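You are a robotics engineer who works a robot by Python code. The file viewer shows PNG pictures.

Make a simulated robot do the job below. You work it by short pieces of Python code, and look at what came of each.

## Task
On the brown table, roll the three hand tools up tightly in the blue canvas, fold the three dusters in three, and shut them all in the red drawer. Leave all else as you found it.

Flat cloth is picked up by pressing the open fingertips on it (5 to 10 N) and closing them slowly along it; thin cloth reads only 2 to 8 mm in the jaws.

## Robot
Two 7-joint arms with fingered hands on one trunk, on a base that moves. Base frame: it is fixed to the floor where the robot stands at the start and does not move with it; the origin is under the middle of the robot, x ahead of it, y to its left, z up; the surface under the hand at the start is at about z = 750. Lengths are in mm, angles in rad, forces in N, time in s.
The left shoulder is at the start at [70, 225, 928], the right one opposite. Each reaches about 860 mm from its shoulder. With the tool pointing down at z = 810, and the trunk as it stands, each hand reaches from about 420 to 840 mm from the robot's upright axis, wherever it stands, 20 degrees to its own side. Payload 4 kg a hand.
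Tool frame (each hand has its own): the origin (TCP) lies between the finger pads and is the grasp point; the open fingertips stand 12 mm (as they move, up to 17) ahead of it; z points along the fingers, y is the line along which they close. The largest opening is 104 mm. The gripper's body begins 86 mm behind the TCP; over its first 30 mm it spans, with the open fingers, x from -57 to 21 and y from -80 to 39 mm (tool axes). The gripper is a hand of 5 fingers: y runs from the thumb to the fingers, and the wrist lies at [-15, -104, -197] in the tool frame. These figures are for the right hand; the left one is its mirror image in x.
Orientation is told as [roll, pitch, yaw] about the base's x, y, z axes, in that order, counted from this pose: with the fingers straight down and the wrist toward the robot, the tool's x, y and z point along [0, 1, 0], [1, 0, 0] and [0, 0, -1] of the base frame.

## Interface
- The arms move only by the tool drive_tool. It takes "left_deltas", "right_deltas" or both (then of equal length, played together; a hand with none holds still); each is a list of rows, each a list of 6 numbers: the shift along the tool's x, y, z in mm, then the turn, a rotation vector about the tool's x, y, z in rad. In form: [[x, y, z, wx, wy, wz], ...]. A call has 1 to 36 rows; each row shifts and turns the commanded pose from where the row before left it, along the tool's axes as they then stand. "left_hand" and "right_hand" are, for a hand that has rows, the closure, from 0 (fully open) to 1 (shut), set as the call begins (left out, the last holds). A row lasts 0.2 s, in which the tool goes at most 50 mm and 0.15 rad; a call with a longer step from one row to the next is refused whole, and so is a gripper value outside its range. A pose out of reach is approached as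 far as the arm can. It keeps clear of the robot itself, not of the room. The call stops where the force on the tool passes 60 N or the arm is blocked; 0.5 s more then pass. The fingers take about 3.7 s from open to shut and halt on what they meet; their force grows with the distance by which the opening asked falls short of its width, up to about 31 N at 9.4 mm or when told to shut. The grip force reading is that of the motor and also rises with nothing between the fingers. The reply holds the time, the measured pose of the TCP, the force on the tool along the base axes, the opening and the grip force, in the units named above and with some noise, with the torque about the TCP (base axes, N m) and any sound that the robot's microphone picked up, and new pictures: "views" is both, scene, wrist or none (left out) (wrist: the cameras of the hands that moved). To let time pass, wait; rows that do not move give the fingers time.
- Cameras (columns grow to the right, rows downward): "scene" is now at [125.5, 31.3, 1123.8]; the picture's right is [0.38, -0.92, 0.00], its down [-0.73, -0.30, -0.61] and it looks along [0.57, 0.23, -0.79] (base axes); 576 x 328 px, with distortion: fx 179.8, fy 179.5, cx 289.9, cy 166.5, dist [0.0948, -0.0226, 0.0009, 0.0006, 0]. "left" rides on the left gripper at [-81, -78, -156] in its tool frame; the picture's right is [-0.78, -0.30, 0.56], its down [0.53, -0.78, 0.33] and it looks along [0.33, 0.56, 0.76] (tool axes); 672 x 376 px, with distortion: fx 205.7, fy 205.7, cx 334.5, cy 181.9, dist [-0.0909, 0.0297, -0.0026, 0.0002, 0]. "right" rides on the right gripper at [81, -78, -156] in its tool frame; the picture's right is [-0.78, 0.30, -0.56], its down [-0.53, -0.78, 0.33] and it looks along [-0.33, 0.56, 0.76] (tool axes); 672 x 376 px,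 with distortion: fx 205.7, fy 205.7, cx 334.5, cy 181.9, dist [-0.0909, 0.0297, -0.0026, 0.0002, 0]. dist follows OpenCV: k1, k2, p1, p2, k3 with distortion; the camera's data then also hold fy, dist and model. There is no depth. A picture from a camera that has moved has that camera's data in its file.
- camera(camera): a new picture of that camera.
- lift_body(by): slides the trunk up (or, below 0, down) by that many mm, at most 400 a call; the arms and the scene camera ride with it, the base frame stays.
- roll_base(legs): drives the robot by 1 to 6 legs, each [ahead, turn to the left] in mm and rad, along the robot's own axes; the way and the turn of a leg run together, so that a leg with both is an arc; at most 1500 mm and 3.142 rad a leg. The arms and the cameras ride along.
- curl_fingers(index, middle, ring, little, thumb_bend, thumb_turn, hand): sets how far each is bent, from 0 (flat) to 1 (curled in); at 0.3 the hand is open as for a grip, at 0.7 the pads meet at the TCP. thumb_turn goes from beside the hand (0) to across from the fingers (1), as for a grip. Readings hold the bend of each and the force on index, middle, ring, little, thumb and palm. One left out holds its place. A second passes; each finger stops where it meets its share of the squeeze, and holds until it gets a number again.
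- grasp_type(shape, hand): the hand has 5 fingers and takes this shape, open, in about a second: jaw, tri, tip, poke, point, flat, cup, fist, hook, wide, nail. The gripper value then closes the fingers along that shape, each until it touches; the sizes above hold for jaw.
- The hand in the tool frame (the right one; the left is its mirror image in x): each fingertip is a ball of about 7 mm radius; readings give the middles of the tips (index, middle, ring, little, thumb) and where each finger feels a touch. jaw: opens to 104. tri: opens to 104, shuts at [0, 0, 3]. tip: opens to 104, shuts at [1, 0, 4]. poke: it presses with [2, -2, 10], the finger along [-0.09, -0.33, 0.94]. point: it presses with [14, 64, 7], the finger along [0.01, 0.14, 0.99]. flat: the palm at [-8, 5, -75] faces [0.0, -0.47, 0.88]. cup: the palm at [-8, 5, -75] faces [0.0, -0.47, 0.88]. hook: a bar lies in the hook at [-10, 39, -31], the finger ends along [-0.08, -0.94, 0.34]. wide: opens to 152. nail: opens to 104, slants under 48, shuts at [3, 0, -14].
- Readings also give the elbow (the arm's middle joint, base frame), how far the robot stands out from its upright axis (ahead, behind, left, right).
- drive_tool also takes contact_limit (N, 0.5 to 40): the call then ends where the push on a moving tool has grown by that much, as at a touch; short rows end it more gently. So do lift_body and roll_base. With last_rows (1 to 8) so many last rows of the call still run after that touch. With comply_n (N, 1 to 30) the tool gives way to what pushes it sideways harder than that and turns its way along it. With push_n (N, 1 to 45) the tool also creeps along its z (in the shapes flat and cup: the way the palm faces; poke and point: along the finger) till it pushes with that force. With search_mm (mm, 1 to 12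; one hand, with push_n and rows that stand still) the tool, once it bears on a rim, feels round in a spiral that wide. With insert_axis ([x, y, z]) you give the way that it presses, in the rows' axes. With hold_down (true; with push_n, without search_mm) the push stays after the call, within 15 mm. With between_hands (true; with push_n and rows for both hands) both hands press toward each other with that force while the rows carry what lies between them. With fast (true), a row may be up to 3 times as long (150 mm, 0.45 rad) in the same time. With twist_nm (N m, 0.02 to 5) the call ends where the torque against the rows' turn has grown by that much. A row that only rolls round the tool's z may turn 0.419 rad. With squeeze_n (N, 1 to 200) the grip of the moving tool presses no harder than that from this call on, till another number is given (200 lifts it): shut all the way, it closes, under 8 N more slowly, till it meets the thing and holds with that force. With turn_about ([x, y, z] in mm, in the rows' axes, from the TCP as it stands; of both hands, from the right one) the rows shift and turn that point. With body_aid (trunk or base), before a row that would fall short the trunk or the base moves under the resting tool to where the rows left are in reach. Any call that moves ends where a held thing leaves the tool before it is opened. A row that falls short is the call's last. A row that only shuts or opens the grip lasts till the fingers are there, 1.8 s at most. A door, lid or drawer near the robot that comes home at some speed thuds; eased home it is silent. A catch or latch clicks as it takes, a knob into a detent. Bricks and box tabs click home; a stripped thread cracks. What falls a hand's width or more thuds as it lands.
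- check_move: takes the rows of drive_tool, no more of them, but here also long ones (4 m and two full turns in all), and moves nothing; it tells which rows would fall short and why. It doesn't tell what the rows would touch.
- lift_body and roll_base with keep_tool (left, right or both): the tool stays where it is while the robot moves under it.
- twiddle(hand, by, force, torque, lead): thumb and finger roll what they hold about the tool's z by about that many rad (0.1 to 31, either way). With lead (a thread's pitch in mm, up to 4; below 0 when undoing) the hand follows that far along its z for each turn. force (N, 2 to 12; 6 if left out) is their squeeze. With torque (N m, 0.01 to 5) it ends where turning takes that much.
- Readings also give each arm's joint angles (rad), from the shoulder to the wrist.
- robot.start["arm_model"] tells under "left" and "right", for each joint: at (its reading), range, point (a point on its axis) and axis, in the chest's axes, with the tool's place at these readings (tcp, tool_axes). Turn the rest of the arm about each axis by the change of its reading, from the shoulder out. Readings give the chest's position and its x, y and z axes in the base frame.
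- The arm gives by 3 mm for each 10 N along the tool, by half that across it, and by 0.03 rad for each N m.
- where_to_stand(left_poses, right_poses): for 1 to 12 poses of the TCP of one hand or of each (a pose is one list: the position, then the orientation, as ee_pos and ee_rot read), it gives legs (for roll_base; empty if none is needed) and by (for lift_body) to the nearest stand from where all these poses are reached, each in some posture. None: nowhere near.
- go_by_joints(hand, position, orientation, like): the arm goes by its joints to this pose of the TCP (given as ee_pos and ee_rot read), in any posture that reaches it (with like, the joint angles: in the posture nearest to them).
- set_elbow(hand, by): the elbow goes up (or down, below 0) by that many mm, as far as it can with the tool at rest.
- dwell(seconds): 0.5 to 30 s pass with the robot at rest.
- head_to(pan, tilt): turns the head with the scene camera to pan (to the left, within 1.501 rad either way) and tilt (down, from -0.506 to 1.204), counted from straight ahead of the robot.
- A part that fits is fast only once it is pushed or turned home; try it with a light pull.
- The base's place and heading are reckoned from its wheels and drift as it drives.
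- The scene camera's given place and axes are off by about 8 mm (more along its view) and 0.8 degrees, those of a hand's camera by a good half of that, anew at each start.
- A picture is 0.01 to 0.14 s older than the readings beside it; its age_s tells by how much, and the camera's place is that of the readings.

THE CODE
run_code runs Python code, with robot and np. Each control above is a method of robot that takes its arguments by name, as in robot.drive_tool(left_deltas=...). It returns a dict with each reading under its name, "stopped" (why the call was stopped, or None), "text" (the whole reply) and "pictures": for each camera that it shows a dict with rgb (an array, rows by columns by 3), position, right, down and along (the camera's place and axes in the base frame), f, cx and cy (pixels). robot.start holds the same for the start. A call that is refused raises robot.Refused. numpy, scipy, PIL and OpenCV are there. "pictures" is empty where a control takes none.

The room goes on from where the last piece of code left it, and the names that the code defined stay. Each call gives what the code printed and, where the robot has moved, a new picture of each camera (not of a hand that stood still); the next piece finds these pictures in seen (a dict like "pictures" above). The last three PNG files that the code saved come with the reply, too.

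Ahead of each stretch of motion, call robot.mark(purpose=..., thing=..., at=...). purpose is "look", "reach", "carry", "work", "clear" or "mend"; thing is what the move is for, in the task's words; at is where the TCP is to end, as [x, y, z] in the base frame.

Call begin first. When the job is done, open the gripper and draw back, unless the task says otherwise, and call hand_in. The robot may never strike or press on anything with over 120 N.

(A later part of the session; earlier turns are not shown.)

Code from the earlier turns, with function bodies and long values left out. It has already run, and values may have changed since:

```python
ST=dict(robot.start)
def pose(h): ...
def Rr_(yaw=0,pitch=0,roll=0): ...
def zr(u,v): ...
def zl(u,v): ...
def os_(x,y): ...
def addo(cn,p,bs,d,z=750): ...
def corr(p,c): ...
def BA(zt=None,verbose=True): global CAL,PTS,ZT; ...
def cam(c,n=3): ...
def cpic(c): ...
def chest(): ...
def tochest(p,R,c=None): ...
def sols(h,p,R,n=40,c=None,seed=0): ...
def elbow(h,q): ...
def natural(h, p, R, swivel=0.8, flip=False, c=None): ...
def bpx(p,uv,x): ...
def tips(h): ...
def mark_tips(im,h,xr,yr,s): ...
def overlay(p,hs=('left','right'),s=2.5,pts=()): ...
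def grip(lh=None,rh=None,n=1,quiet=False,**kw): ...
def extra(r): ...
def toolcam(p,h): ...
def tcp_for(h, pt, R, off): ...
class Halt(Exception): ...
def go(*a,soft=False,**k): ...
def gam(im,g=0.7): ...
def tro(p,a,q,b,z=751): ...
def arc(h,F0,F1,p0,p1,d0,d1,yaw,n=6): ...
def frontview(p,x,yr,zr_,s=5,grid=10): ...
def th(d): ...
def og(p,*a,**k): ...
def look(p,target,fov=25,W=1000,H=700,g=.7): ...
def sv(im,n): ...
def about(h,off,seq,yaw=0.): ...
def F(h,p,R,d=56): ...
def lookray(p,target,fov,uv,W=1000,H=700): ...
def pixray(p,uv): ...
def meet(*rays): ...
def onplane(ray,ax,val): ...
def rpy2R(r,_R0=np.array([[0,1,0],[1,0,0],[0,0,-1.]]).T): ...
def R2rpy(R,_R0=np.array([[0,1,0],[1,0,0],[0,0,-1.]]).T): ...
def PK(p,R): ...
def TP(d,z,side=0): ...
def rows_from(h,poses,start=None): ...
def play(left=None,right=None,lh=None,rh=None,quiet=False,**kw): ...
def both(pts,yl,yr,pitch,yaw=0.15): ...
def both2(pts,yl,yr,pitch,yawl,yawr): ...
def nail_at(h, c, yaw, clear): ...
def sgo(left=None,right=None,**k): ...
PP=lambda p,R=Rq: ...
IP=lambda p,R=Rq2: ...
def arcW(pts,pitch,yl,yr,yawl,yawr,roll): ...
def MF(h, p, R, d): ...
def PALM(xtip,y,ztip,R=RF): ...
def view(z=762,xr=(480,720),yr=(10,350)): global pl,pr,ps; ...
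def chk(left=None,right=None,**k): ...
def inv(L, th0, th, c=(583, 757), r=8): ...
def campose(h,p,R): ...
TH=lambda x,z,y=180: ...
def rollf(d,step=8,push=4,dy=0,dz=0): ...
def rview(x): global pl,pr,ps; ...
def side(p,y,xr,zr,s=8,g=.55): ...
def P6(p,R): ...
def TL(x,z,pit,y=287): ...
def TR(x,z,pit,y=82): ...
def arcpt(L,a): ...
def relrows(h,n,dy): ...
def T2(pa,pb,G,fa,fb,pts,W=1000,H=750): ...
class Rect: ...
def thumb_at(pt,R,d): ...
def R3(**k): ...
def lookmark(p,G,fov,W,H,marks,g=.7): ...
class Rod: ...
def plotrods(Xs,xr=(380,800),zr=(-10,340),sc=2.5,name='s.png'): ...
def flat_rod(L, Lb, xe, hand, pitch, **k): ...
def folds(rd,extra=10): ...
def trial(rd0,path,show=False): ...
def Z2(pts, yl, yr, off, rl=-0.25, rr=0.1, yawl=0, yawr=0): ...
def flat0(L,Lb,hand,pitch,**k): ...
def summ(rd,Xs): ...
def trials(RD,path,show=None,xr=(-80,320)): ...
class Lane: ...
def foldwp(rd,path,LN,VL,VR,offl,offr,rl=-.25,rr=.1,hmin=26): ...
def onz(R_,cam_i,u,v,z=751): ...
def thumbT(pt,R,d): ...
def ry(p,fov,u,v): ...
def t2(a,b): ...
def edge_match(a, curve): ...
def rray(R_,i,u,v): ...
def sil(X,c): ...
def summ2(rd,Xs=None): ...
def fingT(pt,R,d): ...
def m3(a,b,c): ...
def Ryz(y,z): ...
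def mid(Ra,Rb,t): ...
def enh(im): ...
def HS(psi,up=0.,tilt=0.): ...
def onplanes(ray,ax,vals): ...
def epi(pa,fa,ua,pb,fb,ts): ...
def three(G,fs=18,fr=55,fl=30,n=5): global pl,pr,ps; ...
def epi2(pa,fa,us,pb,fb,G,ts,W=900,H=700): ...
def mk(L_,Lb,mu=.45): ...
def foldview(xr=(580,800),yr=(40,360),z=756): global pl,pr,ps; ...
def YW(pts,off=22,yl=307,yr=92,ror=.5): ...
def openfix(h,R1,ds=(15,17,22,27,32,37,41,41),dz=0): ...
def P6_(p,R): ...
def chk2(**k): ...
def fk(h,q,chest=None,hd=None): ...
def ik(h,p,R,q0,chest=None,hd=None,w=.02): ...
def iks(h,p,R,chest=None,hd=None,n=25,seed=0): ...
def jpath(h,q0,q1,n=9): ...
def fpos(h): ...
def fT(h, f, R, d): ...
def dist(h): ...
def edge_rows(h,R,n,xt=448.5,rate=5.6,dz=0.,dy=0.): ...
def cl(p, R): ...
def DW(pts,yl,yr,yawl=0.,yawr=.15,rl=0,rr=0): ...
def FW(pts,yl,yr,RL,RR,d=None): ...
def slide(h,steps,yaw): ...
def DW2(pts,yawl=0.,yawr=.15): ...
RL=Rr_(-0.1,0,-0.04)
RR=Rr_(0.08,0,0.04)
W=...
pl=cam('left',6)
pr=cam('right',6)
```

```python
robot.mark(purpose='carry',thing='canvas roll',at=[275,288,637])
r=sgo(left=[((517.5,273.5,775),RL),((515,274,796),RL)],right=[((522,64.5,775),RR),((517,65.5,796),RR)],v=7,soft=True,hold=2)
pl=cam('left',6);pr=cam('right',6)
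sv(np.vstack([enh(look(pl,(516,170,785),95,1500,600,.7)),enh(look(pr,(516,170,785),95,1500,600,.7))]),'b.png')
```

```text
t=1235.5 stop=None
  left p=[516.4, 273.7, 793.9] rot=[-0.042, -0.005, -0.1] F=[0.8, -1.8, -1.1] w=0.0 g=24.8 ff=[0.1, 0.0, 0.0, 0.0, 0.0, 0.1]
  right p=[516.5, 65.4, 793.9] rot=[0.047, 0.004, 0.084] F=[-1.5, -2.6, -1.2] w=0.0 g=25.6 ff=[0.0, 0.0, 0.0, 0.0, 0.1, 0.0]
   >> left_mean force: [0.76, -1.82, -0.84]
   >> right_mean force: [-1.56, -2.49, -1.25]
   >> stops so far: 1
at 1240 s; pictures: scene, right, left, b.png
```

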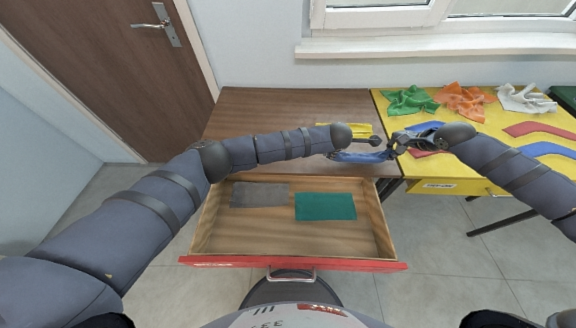

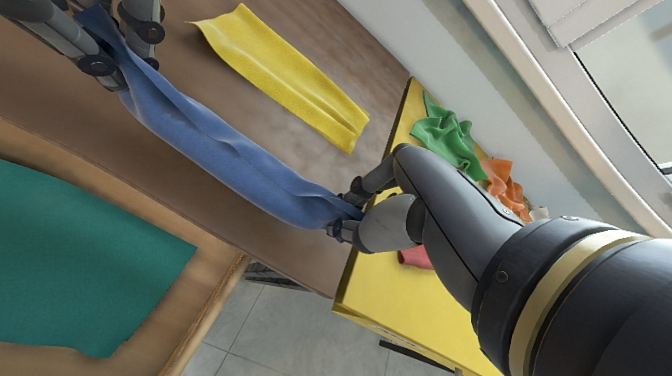

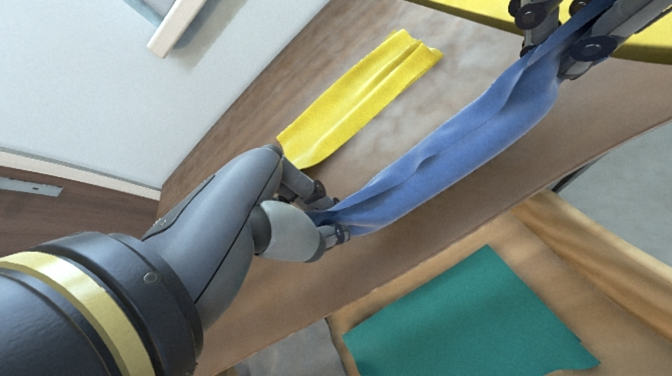

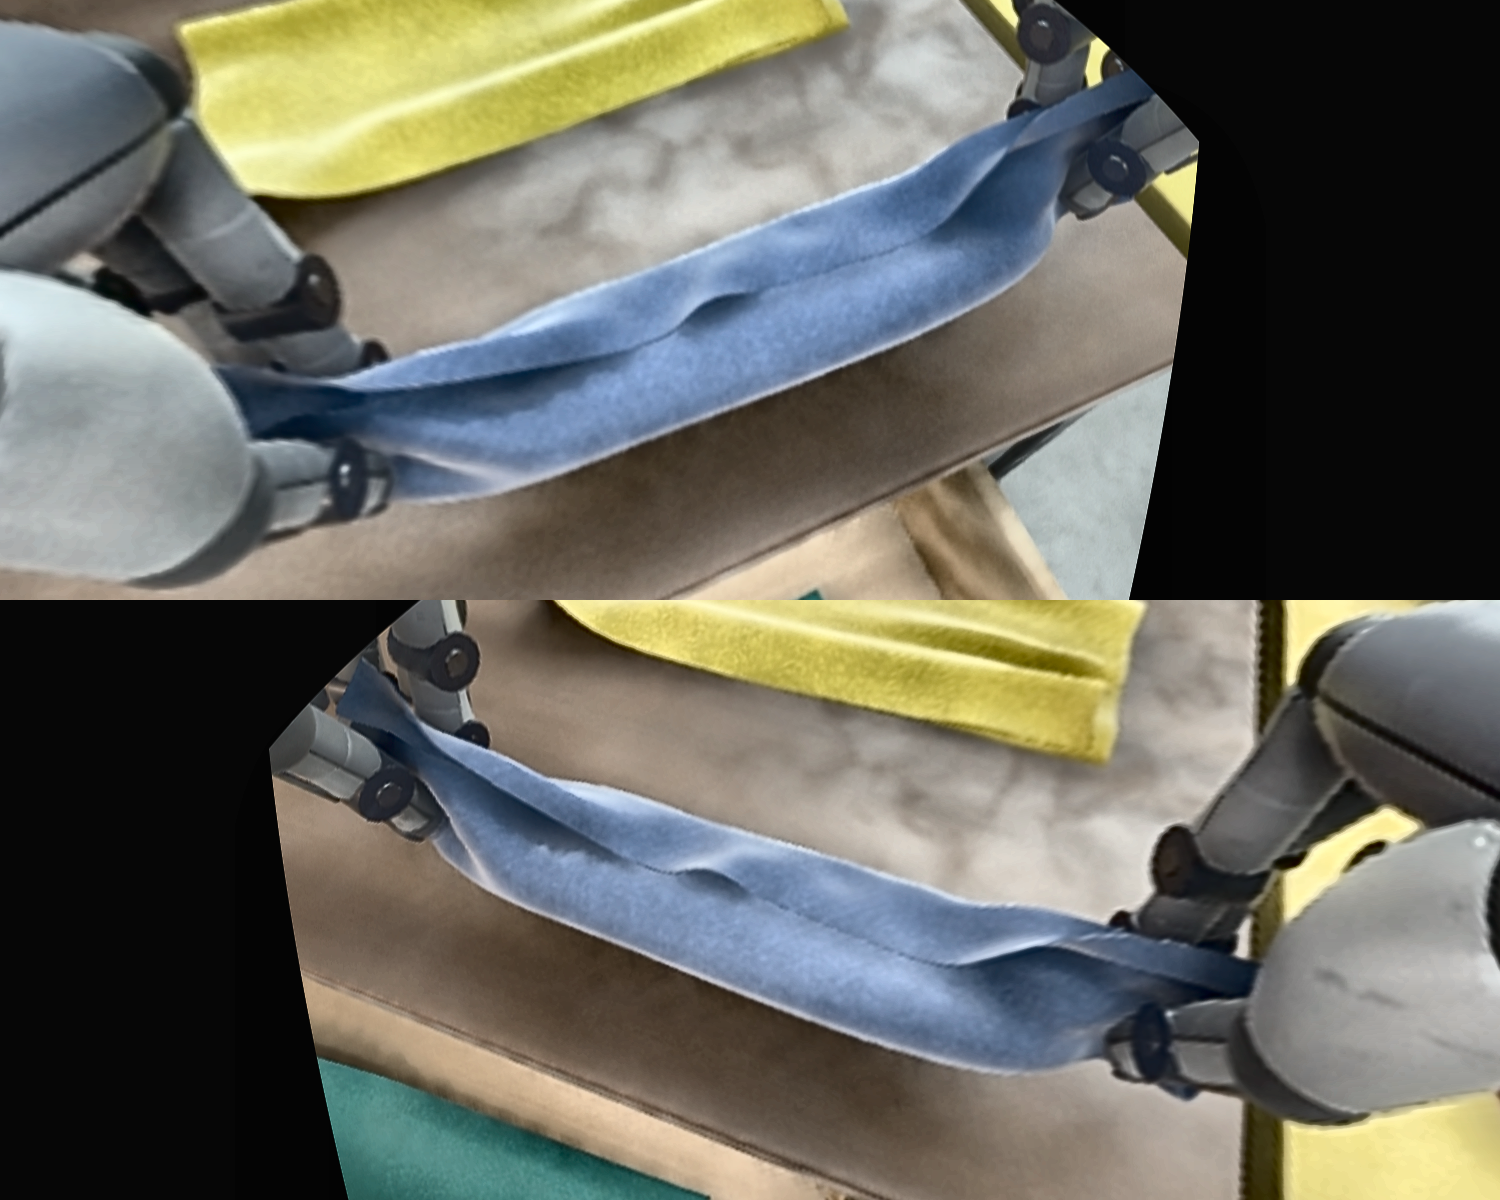

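```python
def RW(pts,sep=208.3): return dict(left=[((x,y+sep,z),Rr_(-.1,p,-.04)) for x,y,z,p in pts],right=[((x,y,z),Rr_(.08,p,.04)) for x,y,z,p in pts])
W=RW([(490,85,799,0),(405,165,795,.02),(335,184,760,.05),(287,184,705,.08),(277,184,660,.08)])
print(chk2(v=18,**W))
r=sgo(**W,v=18,soft=True)
print(ST['left_elbow'],ST['right_elbow'])
pl=cam('left',6);pr=cam('right',6)
sv(np.vstack([enh(look(pl,(277,288,650),100,1500,700,.7)),enh(look(pr,(277,288,650),100,1500,700,.7))]),'b.png')
```

```text
23 every row is in reach
t=1250.0 stop=None
  left p=[276.1, 393.6, 661.1] rot=[-0.033, 0.084, -0.105] F=[0.2, -0.7, -1.8] w=0.0 g=25.0 ff=[0.0, 0.0, 0.0, 0.1, 0.0, 0.1]
  right p=[277.4, 184.7, 658.9] rot=[0.037, 0.077, 0.077] F=[0.6, -0.2, -0.4] w=0.0 g=25.4 ff=[0.0, 0.0, 0.0, 0.0, 0.0, 0.0]
   >> stops so far: 1
[233.0, 727.0, 920.0] [47.0, -97.0, 973.0]
at 1250 s; pictures: scene, right, left, b.png
```

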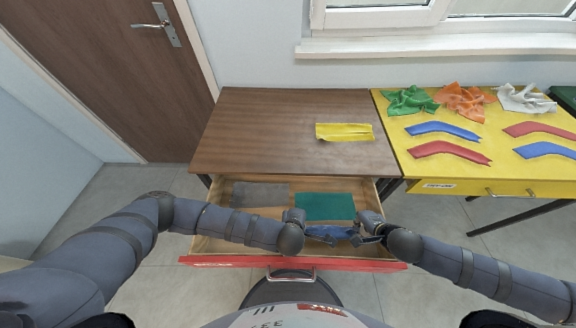

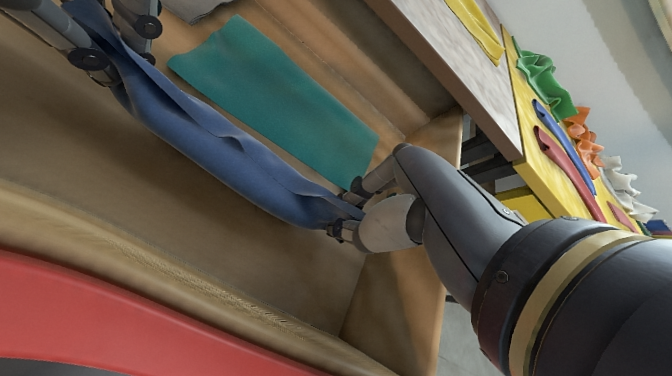

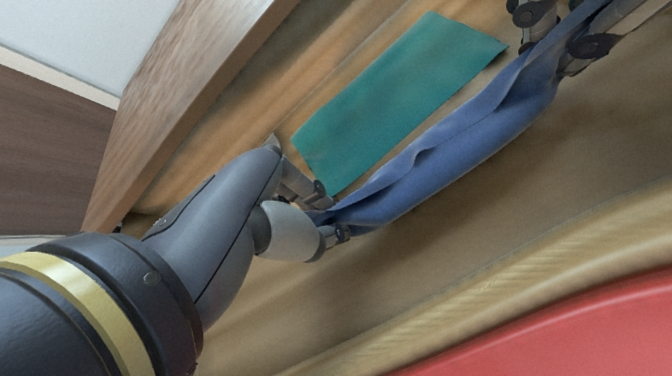

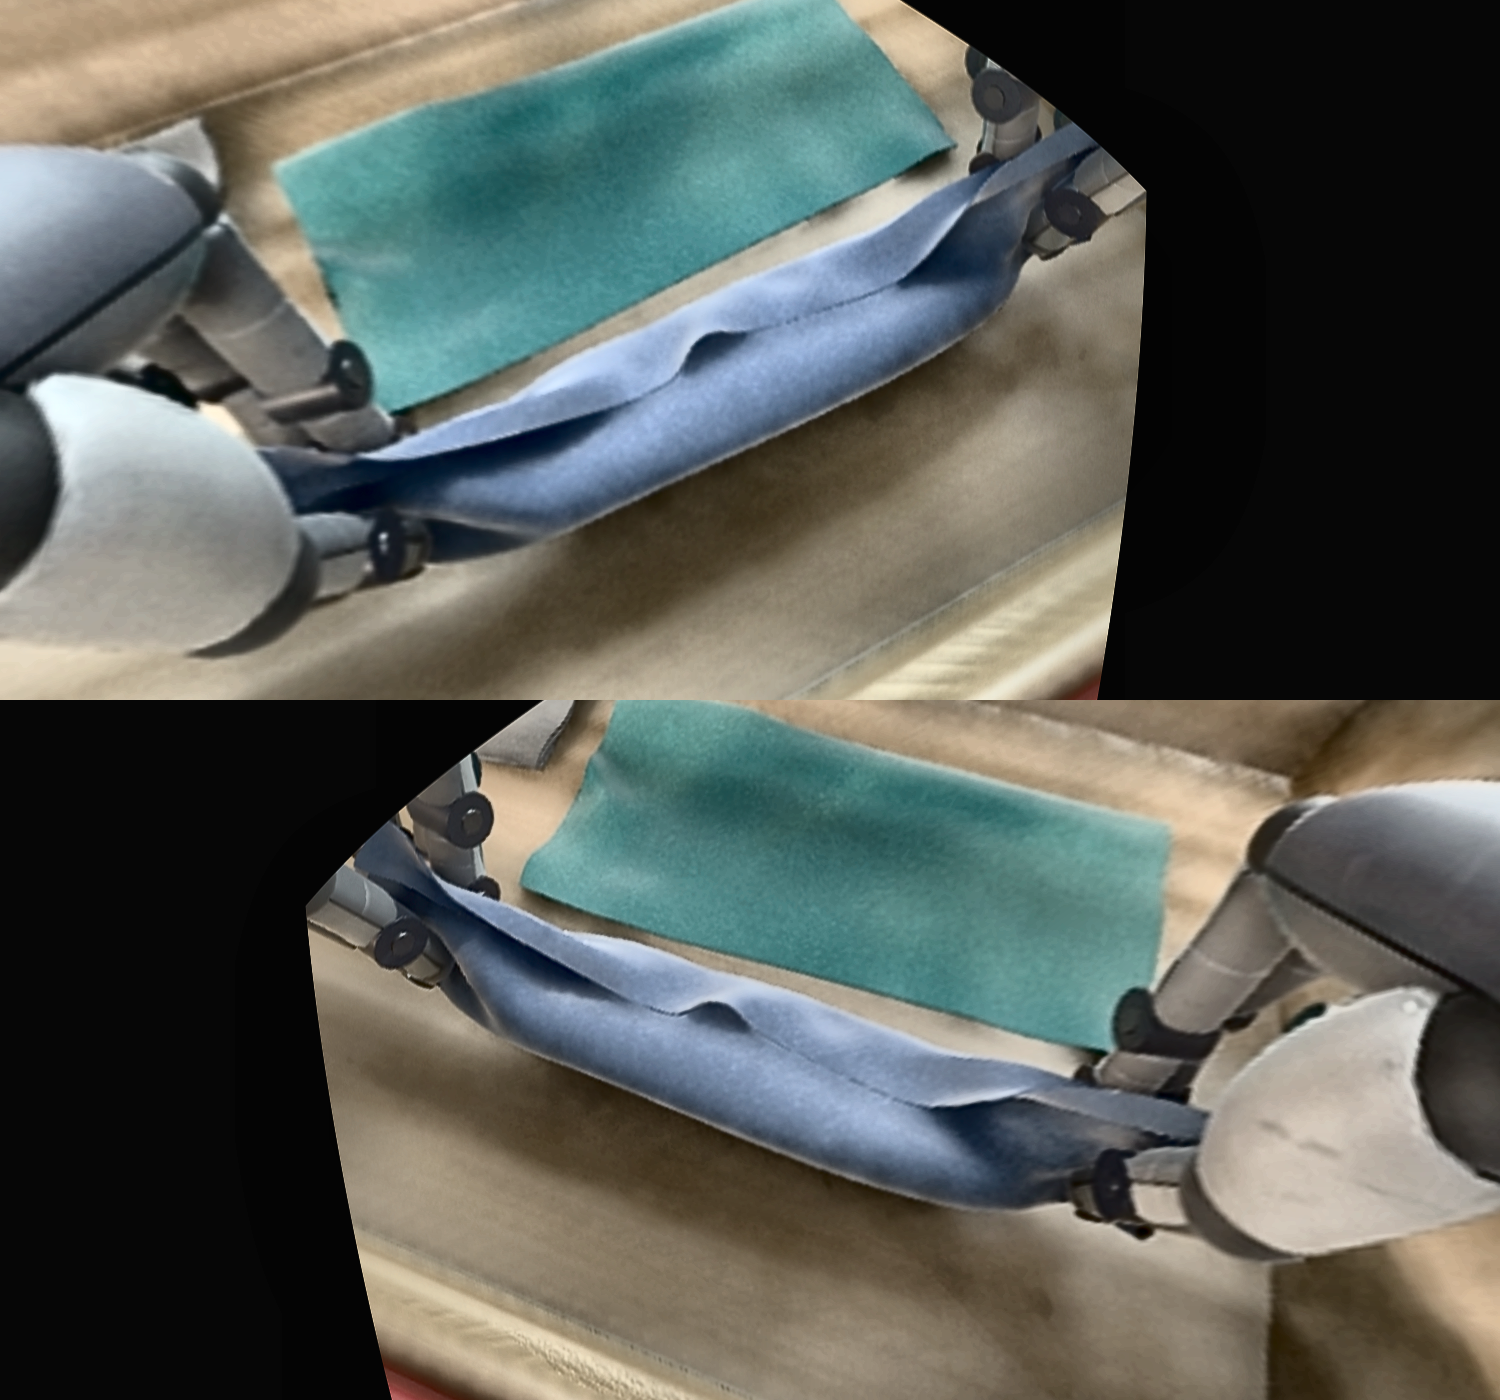

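```python
W=dict(left=[((276.5,392.5,645),Rr_(-.1,.08,-.04)),((276.5,394,635),Rr_(-.1,.07,-.04))],right=[((277,184,645),Rr_(.08,.08,.04)),((277,182.5,635),Rr_(.08,.07,.04))])
r=sgo(**W,v=5,soft=True,hold=2)
print(tips('left'),tips('right'))
pl=cam('left',6);pr=cam('right',6)
sv(np.vstack([enh(look(pl,(277,288,635),100,1500,700,.7)),enh(look(pr,(277,288,635),100,1500,700,.7))]),'b.png')
```

```text
t=1251.9 stop=None
  left p=[277.1, 394.8, 634.8] rot=[-0.04, 0.066, -0.096] F=[0.7, -0.6, 0.1] w=0.0 g=24.8 ff=[0.0, 0.1, 0.0, 0.0, 0.0, 0.1]
  right p=[277.4, 182.7, 635.7] rot=[0.038, 0.07, 0.077] F=[1.0, -0.7, -0.5] w=0.0 g=25.0 ff=[0.0, 0.0, 0.0, 0.1, 0.0, 0.0]
   >> left_mean force: [0.66, -0.33, -0.02]
   >> right_mean force: [0.98, -0.81, -0.55]
   >> stops so far: 1
[[280.78380356 388.51858908 629.63923764]
 [281.77422422 406.02224291 629.78473411]
 [279.07187946 421.21140334 633.77556592]
 [283.89274252 437.86860867 644.3143889 ]
 [266.86697325 395.80136216 630.86522715]] [[281.77474463 189.96215347 630.10064857]
 [282.38153884 176.13603565 630.70914408]
 [278.75633282 155.77062702 634.02094309]
 [283.41366561 140.78609453 646.63573747]
 [267.48739726 182.99346594 632.31855286]]
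at 1252 s; pictures: scene, right, left, b.png
```

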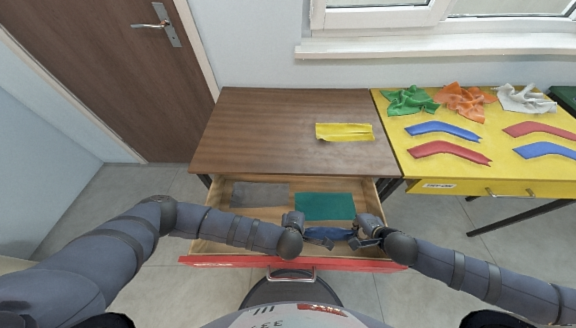

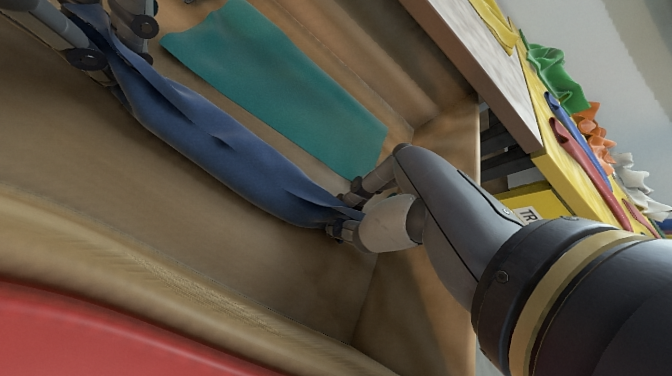

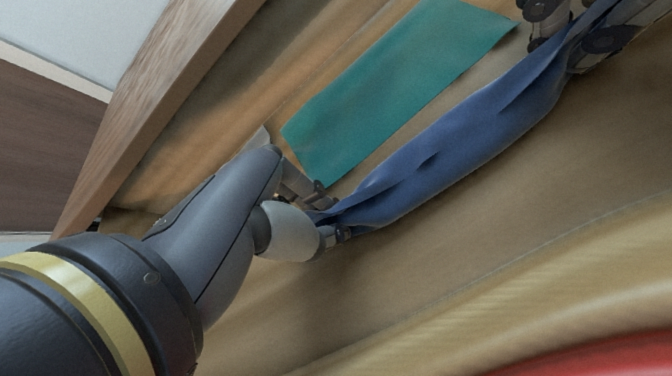

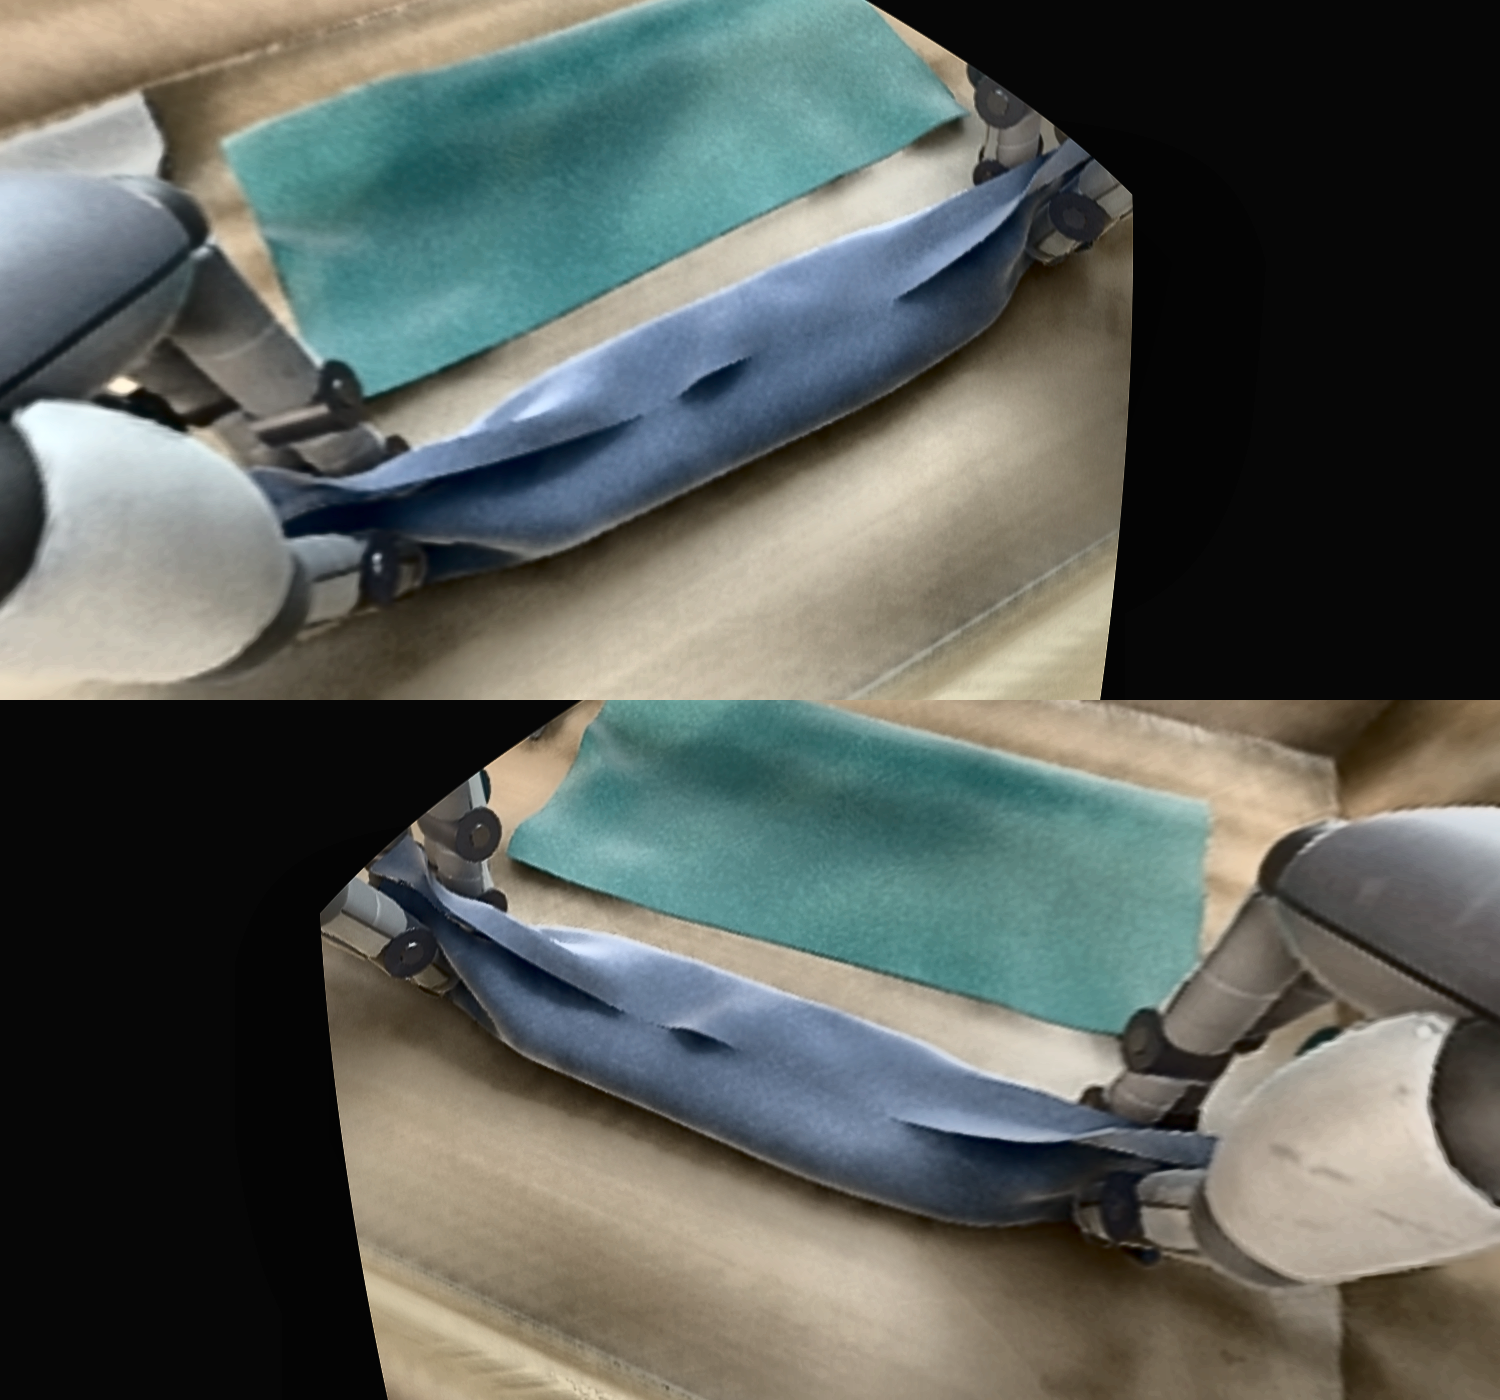

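```python
robot.mark(purpose='clear',thing='canvas roll',at=[290,288,760])
pL,RLc=pose('left');pR,RRc=pose('right')
n=8
r=play(left=[(pL+[0,0,2.*(i+1)/n],RLc) for i in range(n)],right=[(pR+[0,0,2.*(i+1)/n],RRc) for i in range(n)],lh=.58,rh=.58)
print(tips('left'),tips('right'))
pl=cam('left',6);pr=cam('right',6)
sv(np.vstack([enh(look(pl,(277,288,635),100,1500,700,.7)),enh(look(pr,(277,288,635),100,1500,700,.7))]),'b.png')
```

```text
t=1254.7 stop=None
  left p=[277.3, 394.5, 636.6] rot=[-0.04, 0.066, -0.096] F=[1.3, 0.5, -1.3] w=42.5 g=0.1 ff=[0.0, 0.0, 0.0, 0.0, 0.0, 0.1]
  right p=[277.6, 182.3, 636.7] rot=[0.037, 0.07, 0.077] F=[1.0, -1.1, -1.2] w=44.0 g=0.0 ff=[0.0, 0.1, 0.0, 0.0, 0.0, 0.0]
   >> stops so far: 1
[[305.3246675  385.59360167 630.33389433]
 [306.81330374 402.13780453 630.27632665]
 [309.86865424 418.88054846 633.81403197]
 [313.69457379 433.33280675 644.69679677]
 [247.36624005 396.96083185 635.59286439]] [[305.99867888 190.56034023 630.6815436 ]
 [307.31634574 174.32103964 630.1727504 ]
 [309.02639633 157.52559085 634.63353808]
 [313.30014773 141.60367583 645.05455871]
 [247.15431003 179.86559525 635.72859078]]
at 1255 s; pictures: scene, right, left, b.png
```

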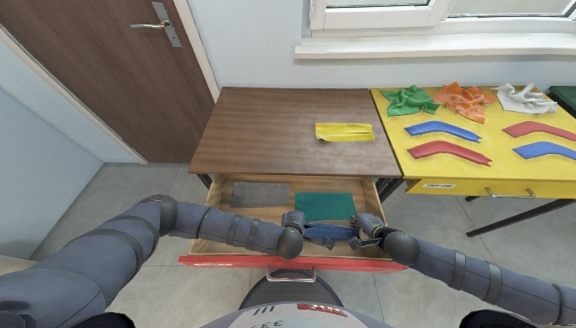

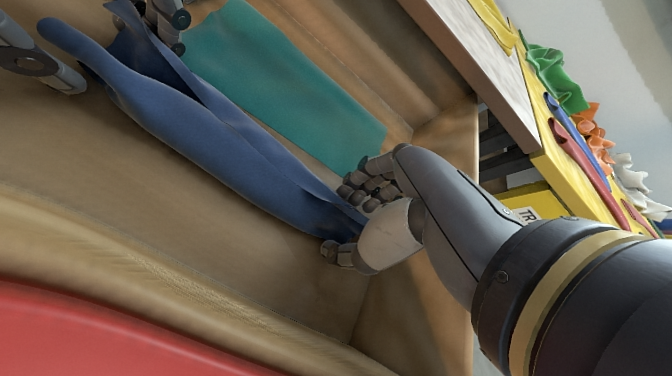

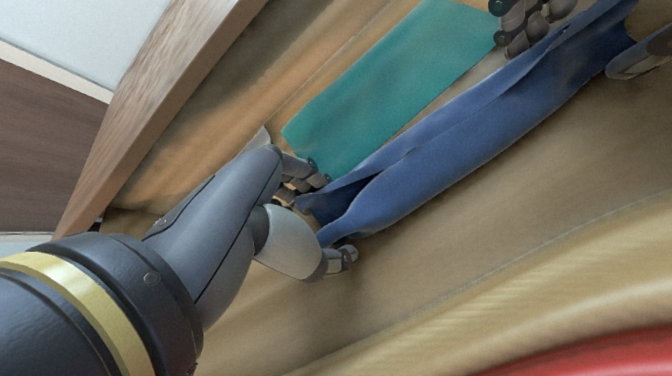

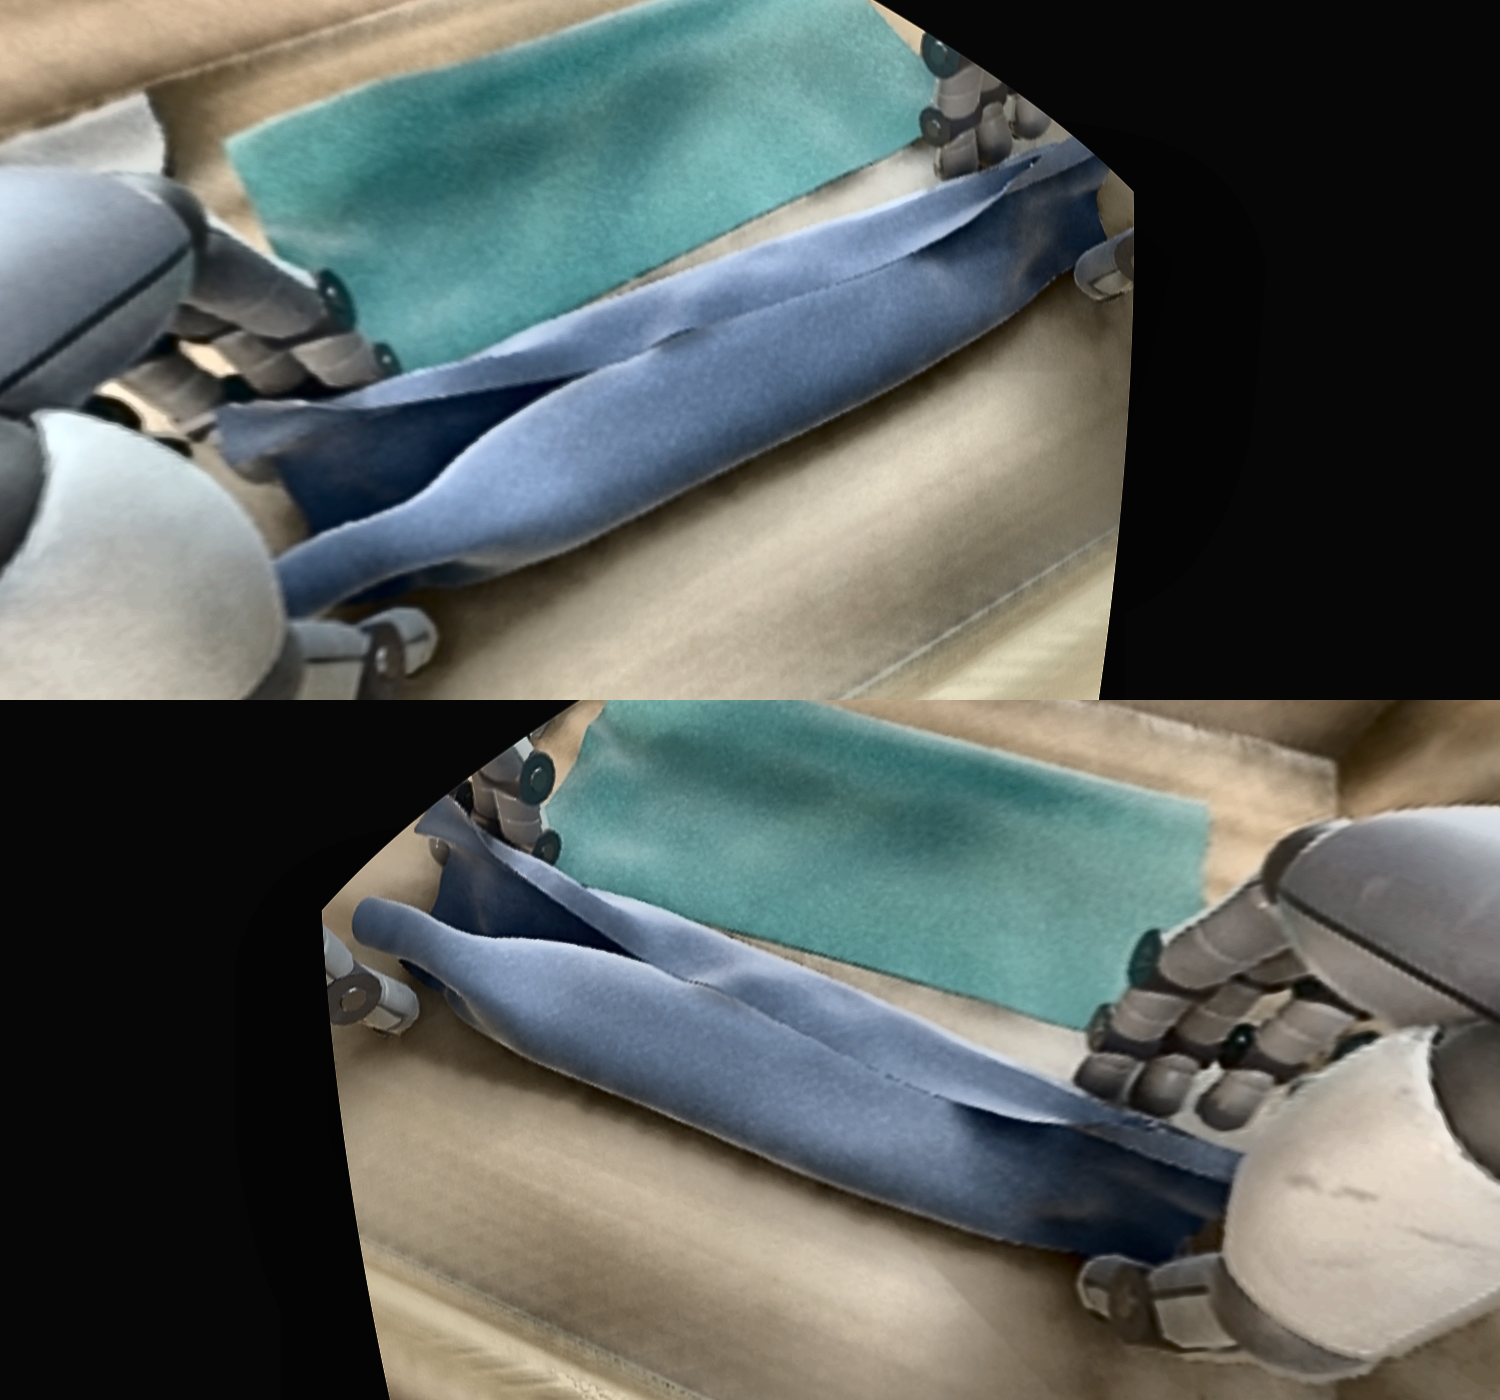

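```python
pl=cam('left',10);pr=cam('right',10);ps=cam('scene',10)
G=(282,385,640)
sv(np.hstack([enh(look(pl,G,45,950,800,.6)),enh(look(pr,G,32,950,800,.6))]),'a.png')
sv(np.vstack([og(pl,(230,340),(130,450),645,5,20),og(pr,(230,340),(130,450),645,5,20)]),'b.png')
```

```text
at 1255 s; pictures: a.png, b.png
```

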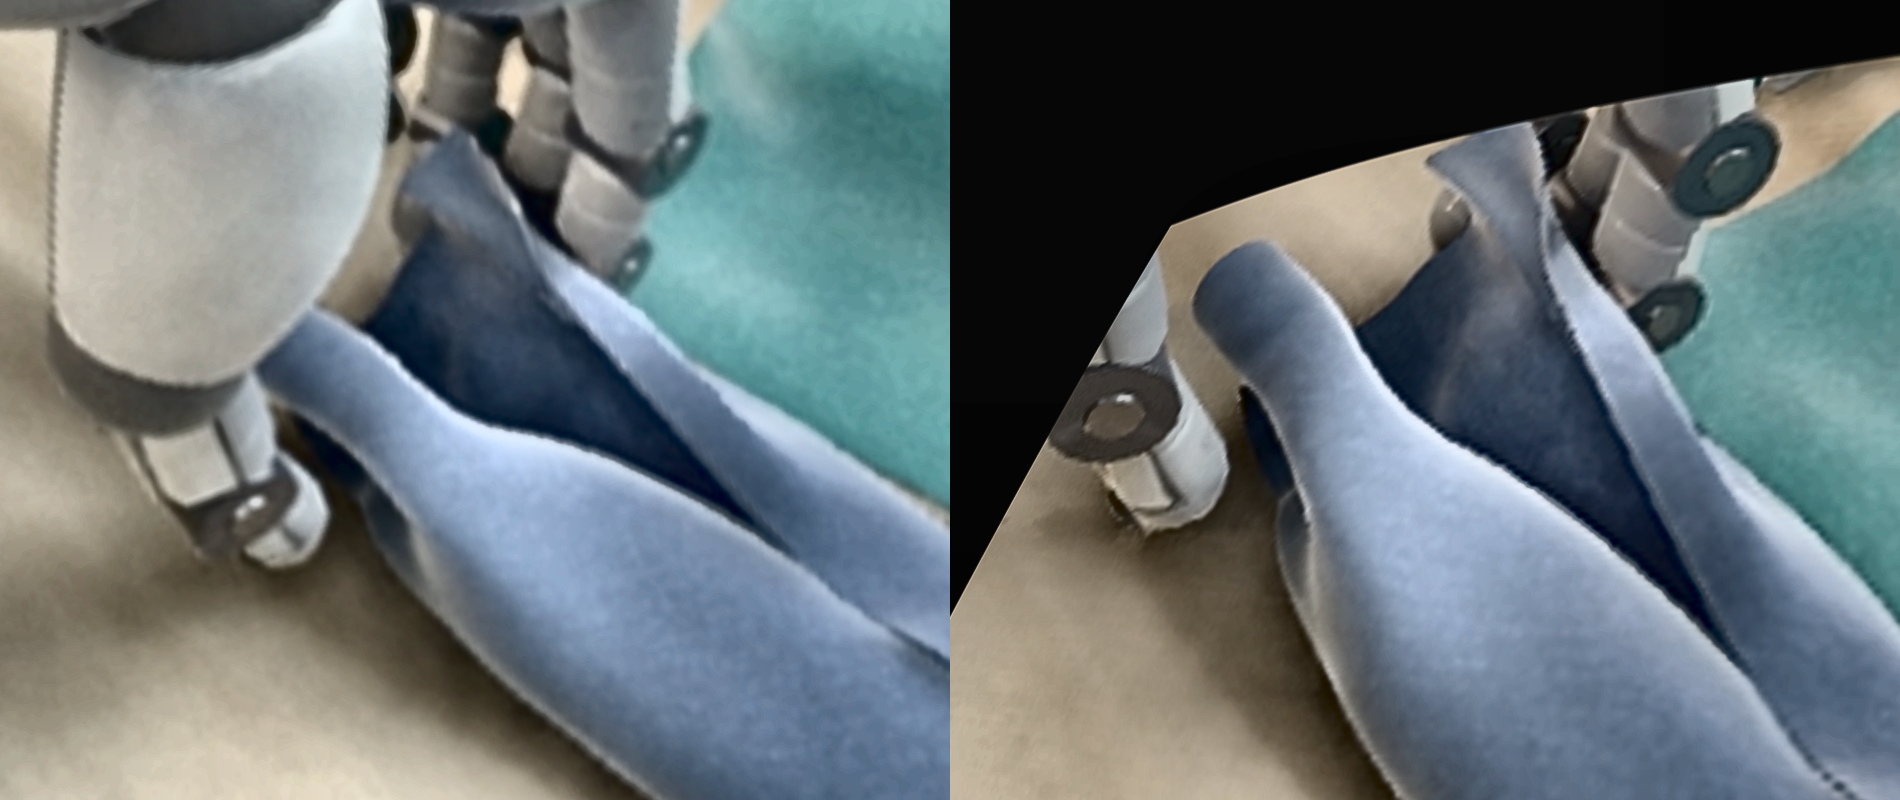

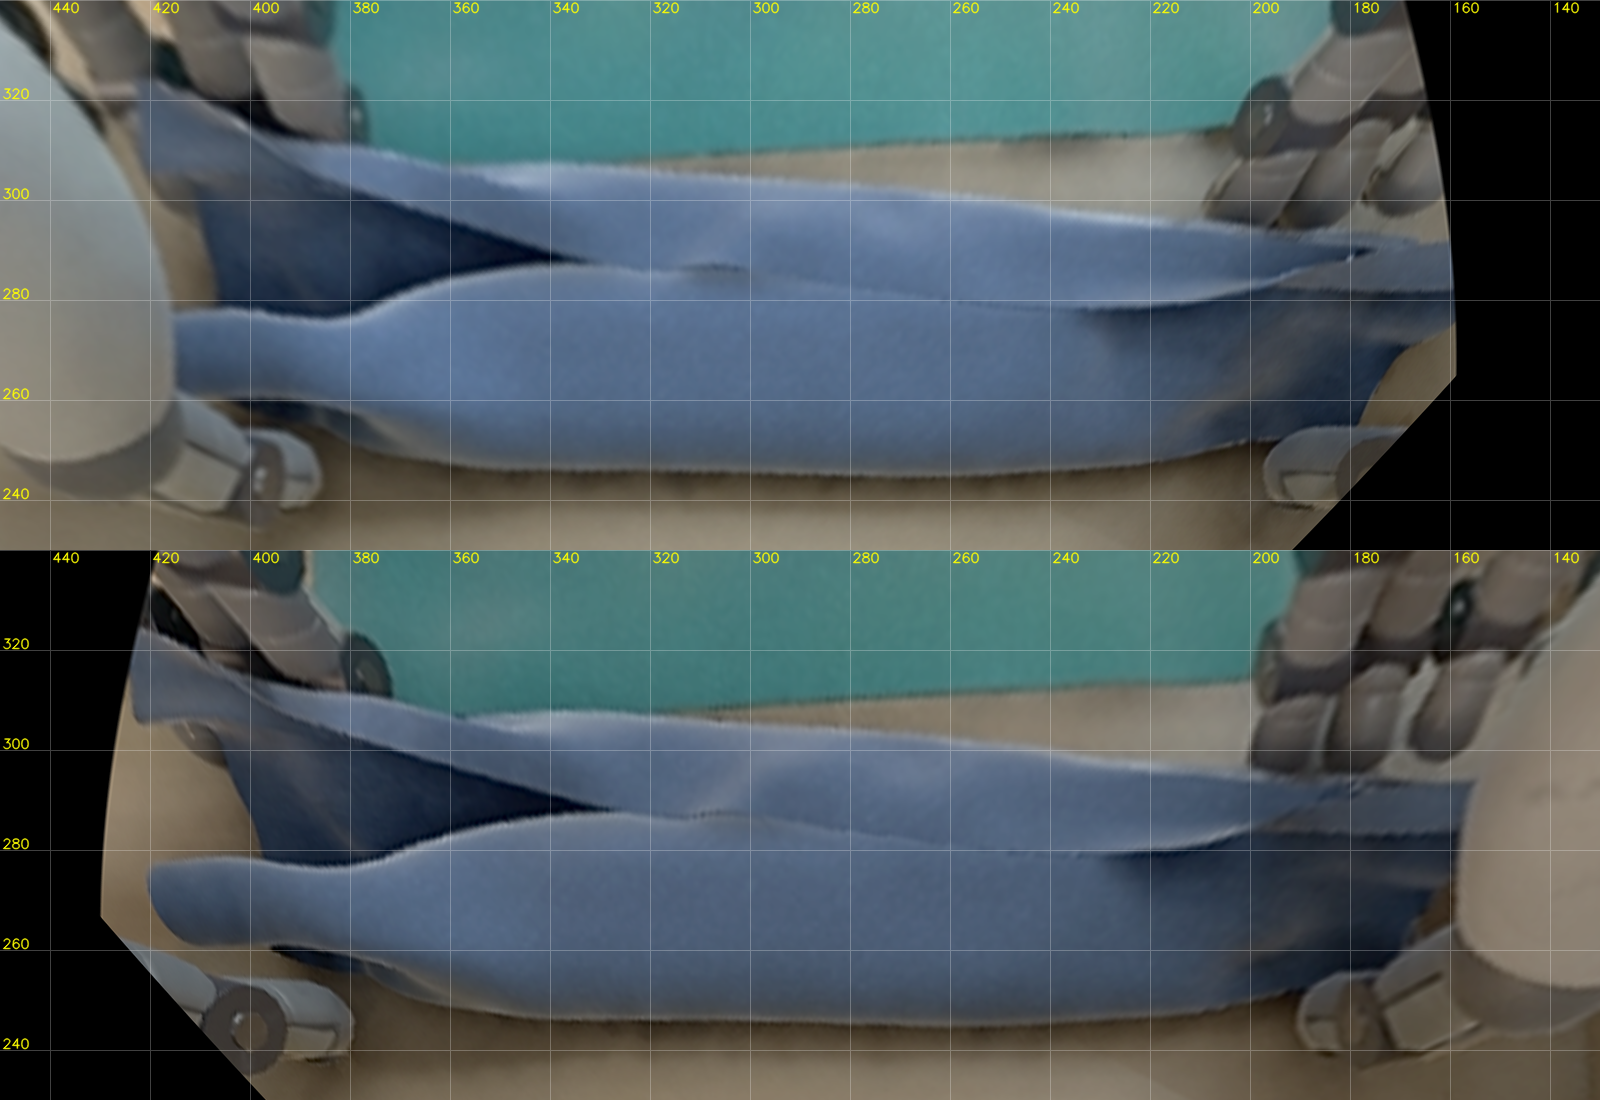

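```python
robot.mark(purpose='mend',thing='canvas roll',at=[259,390,660])
Rm=Rr_(-.1,.09,-.04)
pts=[(275,393.5,637.5),(272,392.5,638.5),(269.5,391.5,640),(267,391,641.5),(265,390,644),(263,390,648),(261,390,652)]
print([cl(p,Rm) for p in pts[-2:]],cl((258,390,662),Rm))
r=play(left=[(np.array(p,float),mid(RLc,Rm,min(1,(i+1)/4))) for i,p in enumerate(pts)],lh=.79)
print(tips('left'))
pl=cam('left',8);pr=cam('right',8)
sv(np.hstack([enh(look(pl,G,45,950,800,.6)),enh(look(pr,G,32,950,800,.6))]),'a.png')
sv(np.vstack([og(pl,(230,340),(130,450),635,5,20),og(pr,(230,340),(130,450),635,5,20)]),'b.png')
```

```text
[[10, 35, 73, 57], [12, 39, 77, 60]] [18, 49, 87, 70]
t=1256.5 stop=None
  left p=[260.8, 390.0, 651.8] rot=[-0.042, 0.091, -0.101] F=[2.3, 0.3, 0.7] w=20.1 g=0.1 ff=[0.0, 0.0, 0.1, 0.0, 0.0, 0.0]
   >> stops so far: 1
[[277.51463263 382.41732306 646.5403359 ]
 [279.46936131 399.29545166 645.90173529]
 [281.38003942 415.42616208 648.90997242]
 [286.43790931 431.05654361 659.27380981]
 [241.95973726 391.5776878  650.42326431]]
at 1257 s; pictures: scene, left, a.png, b.png
```

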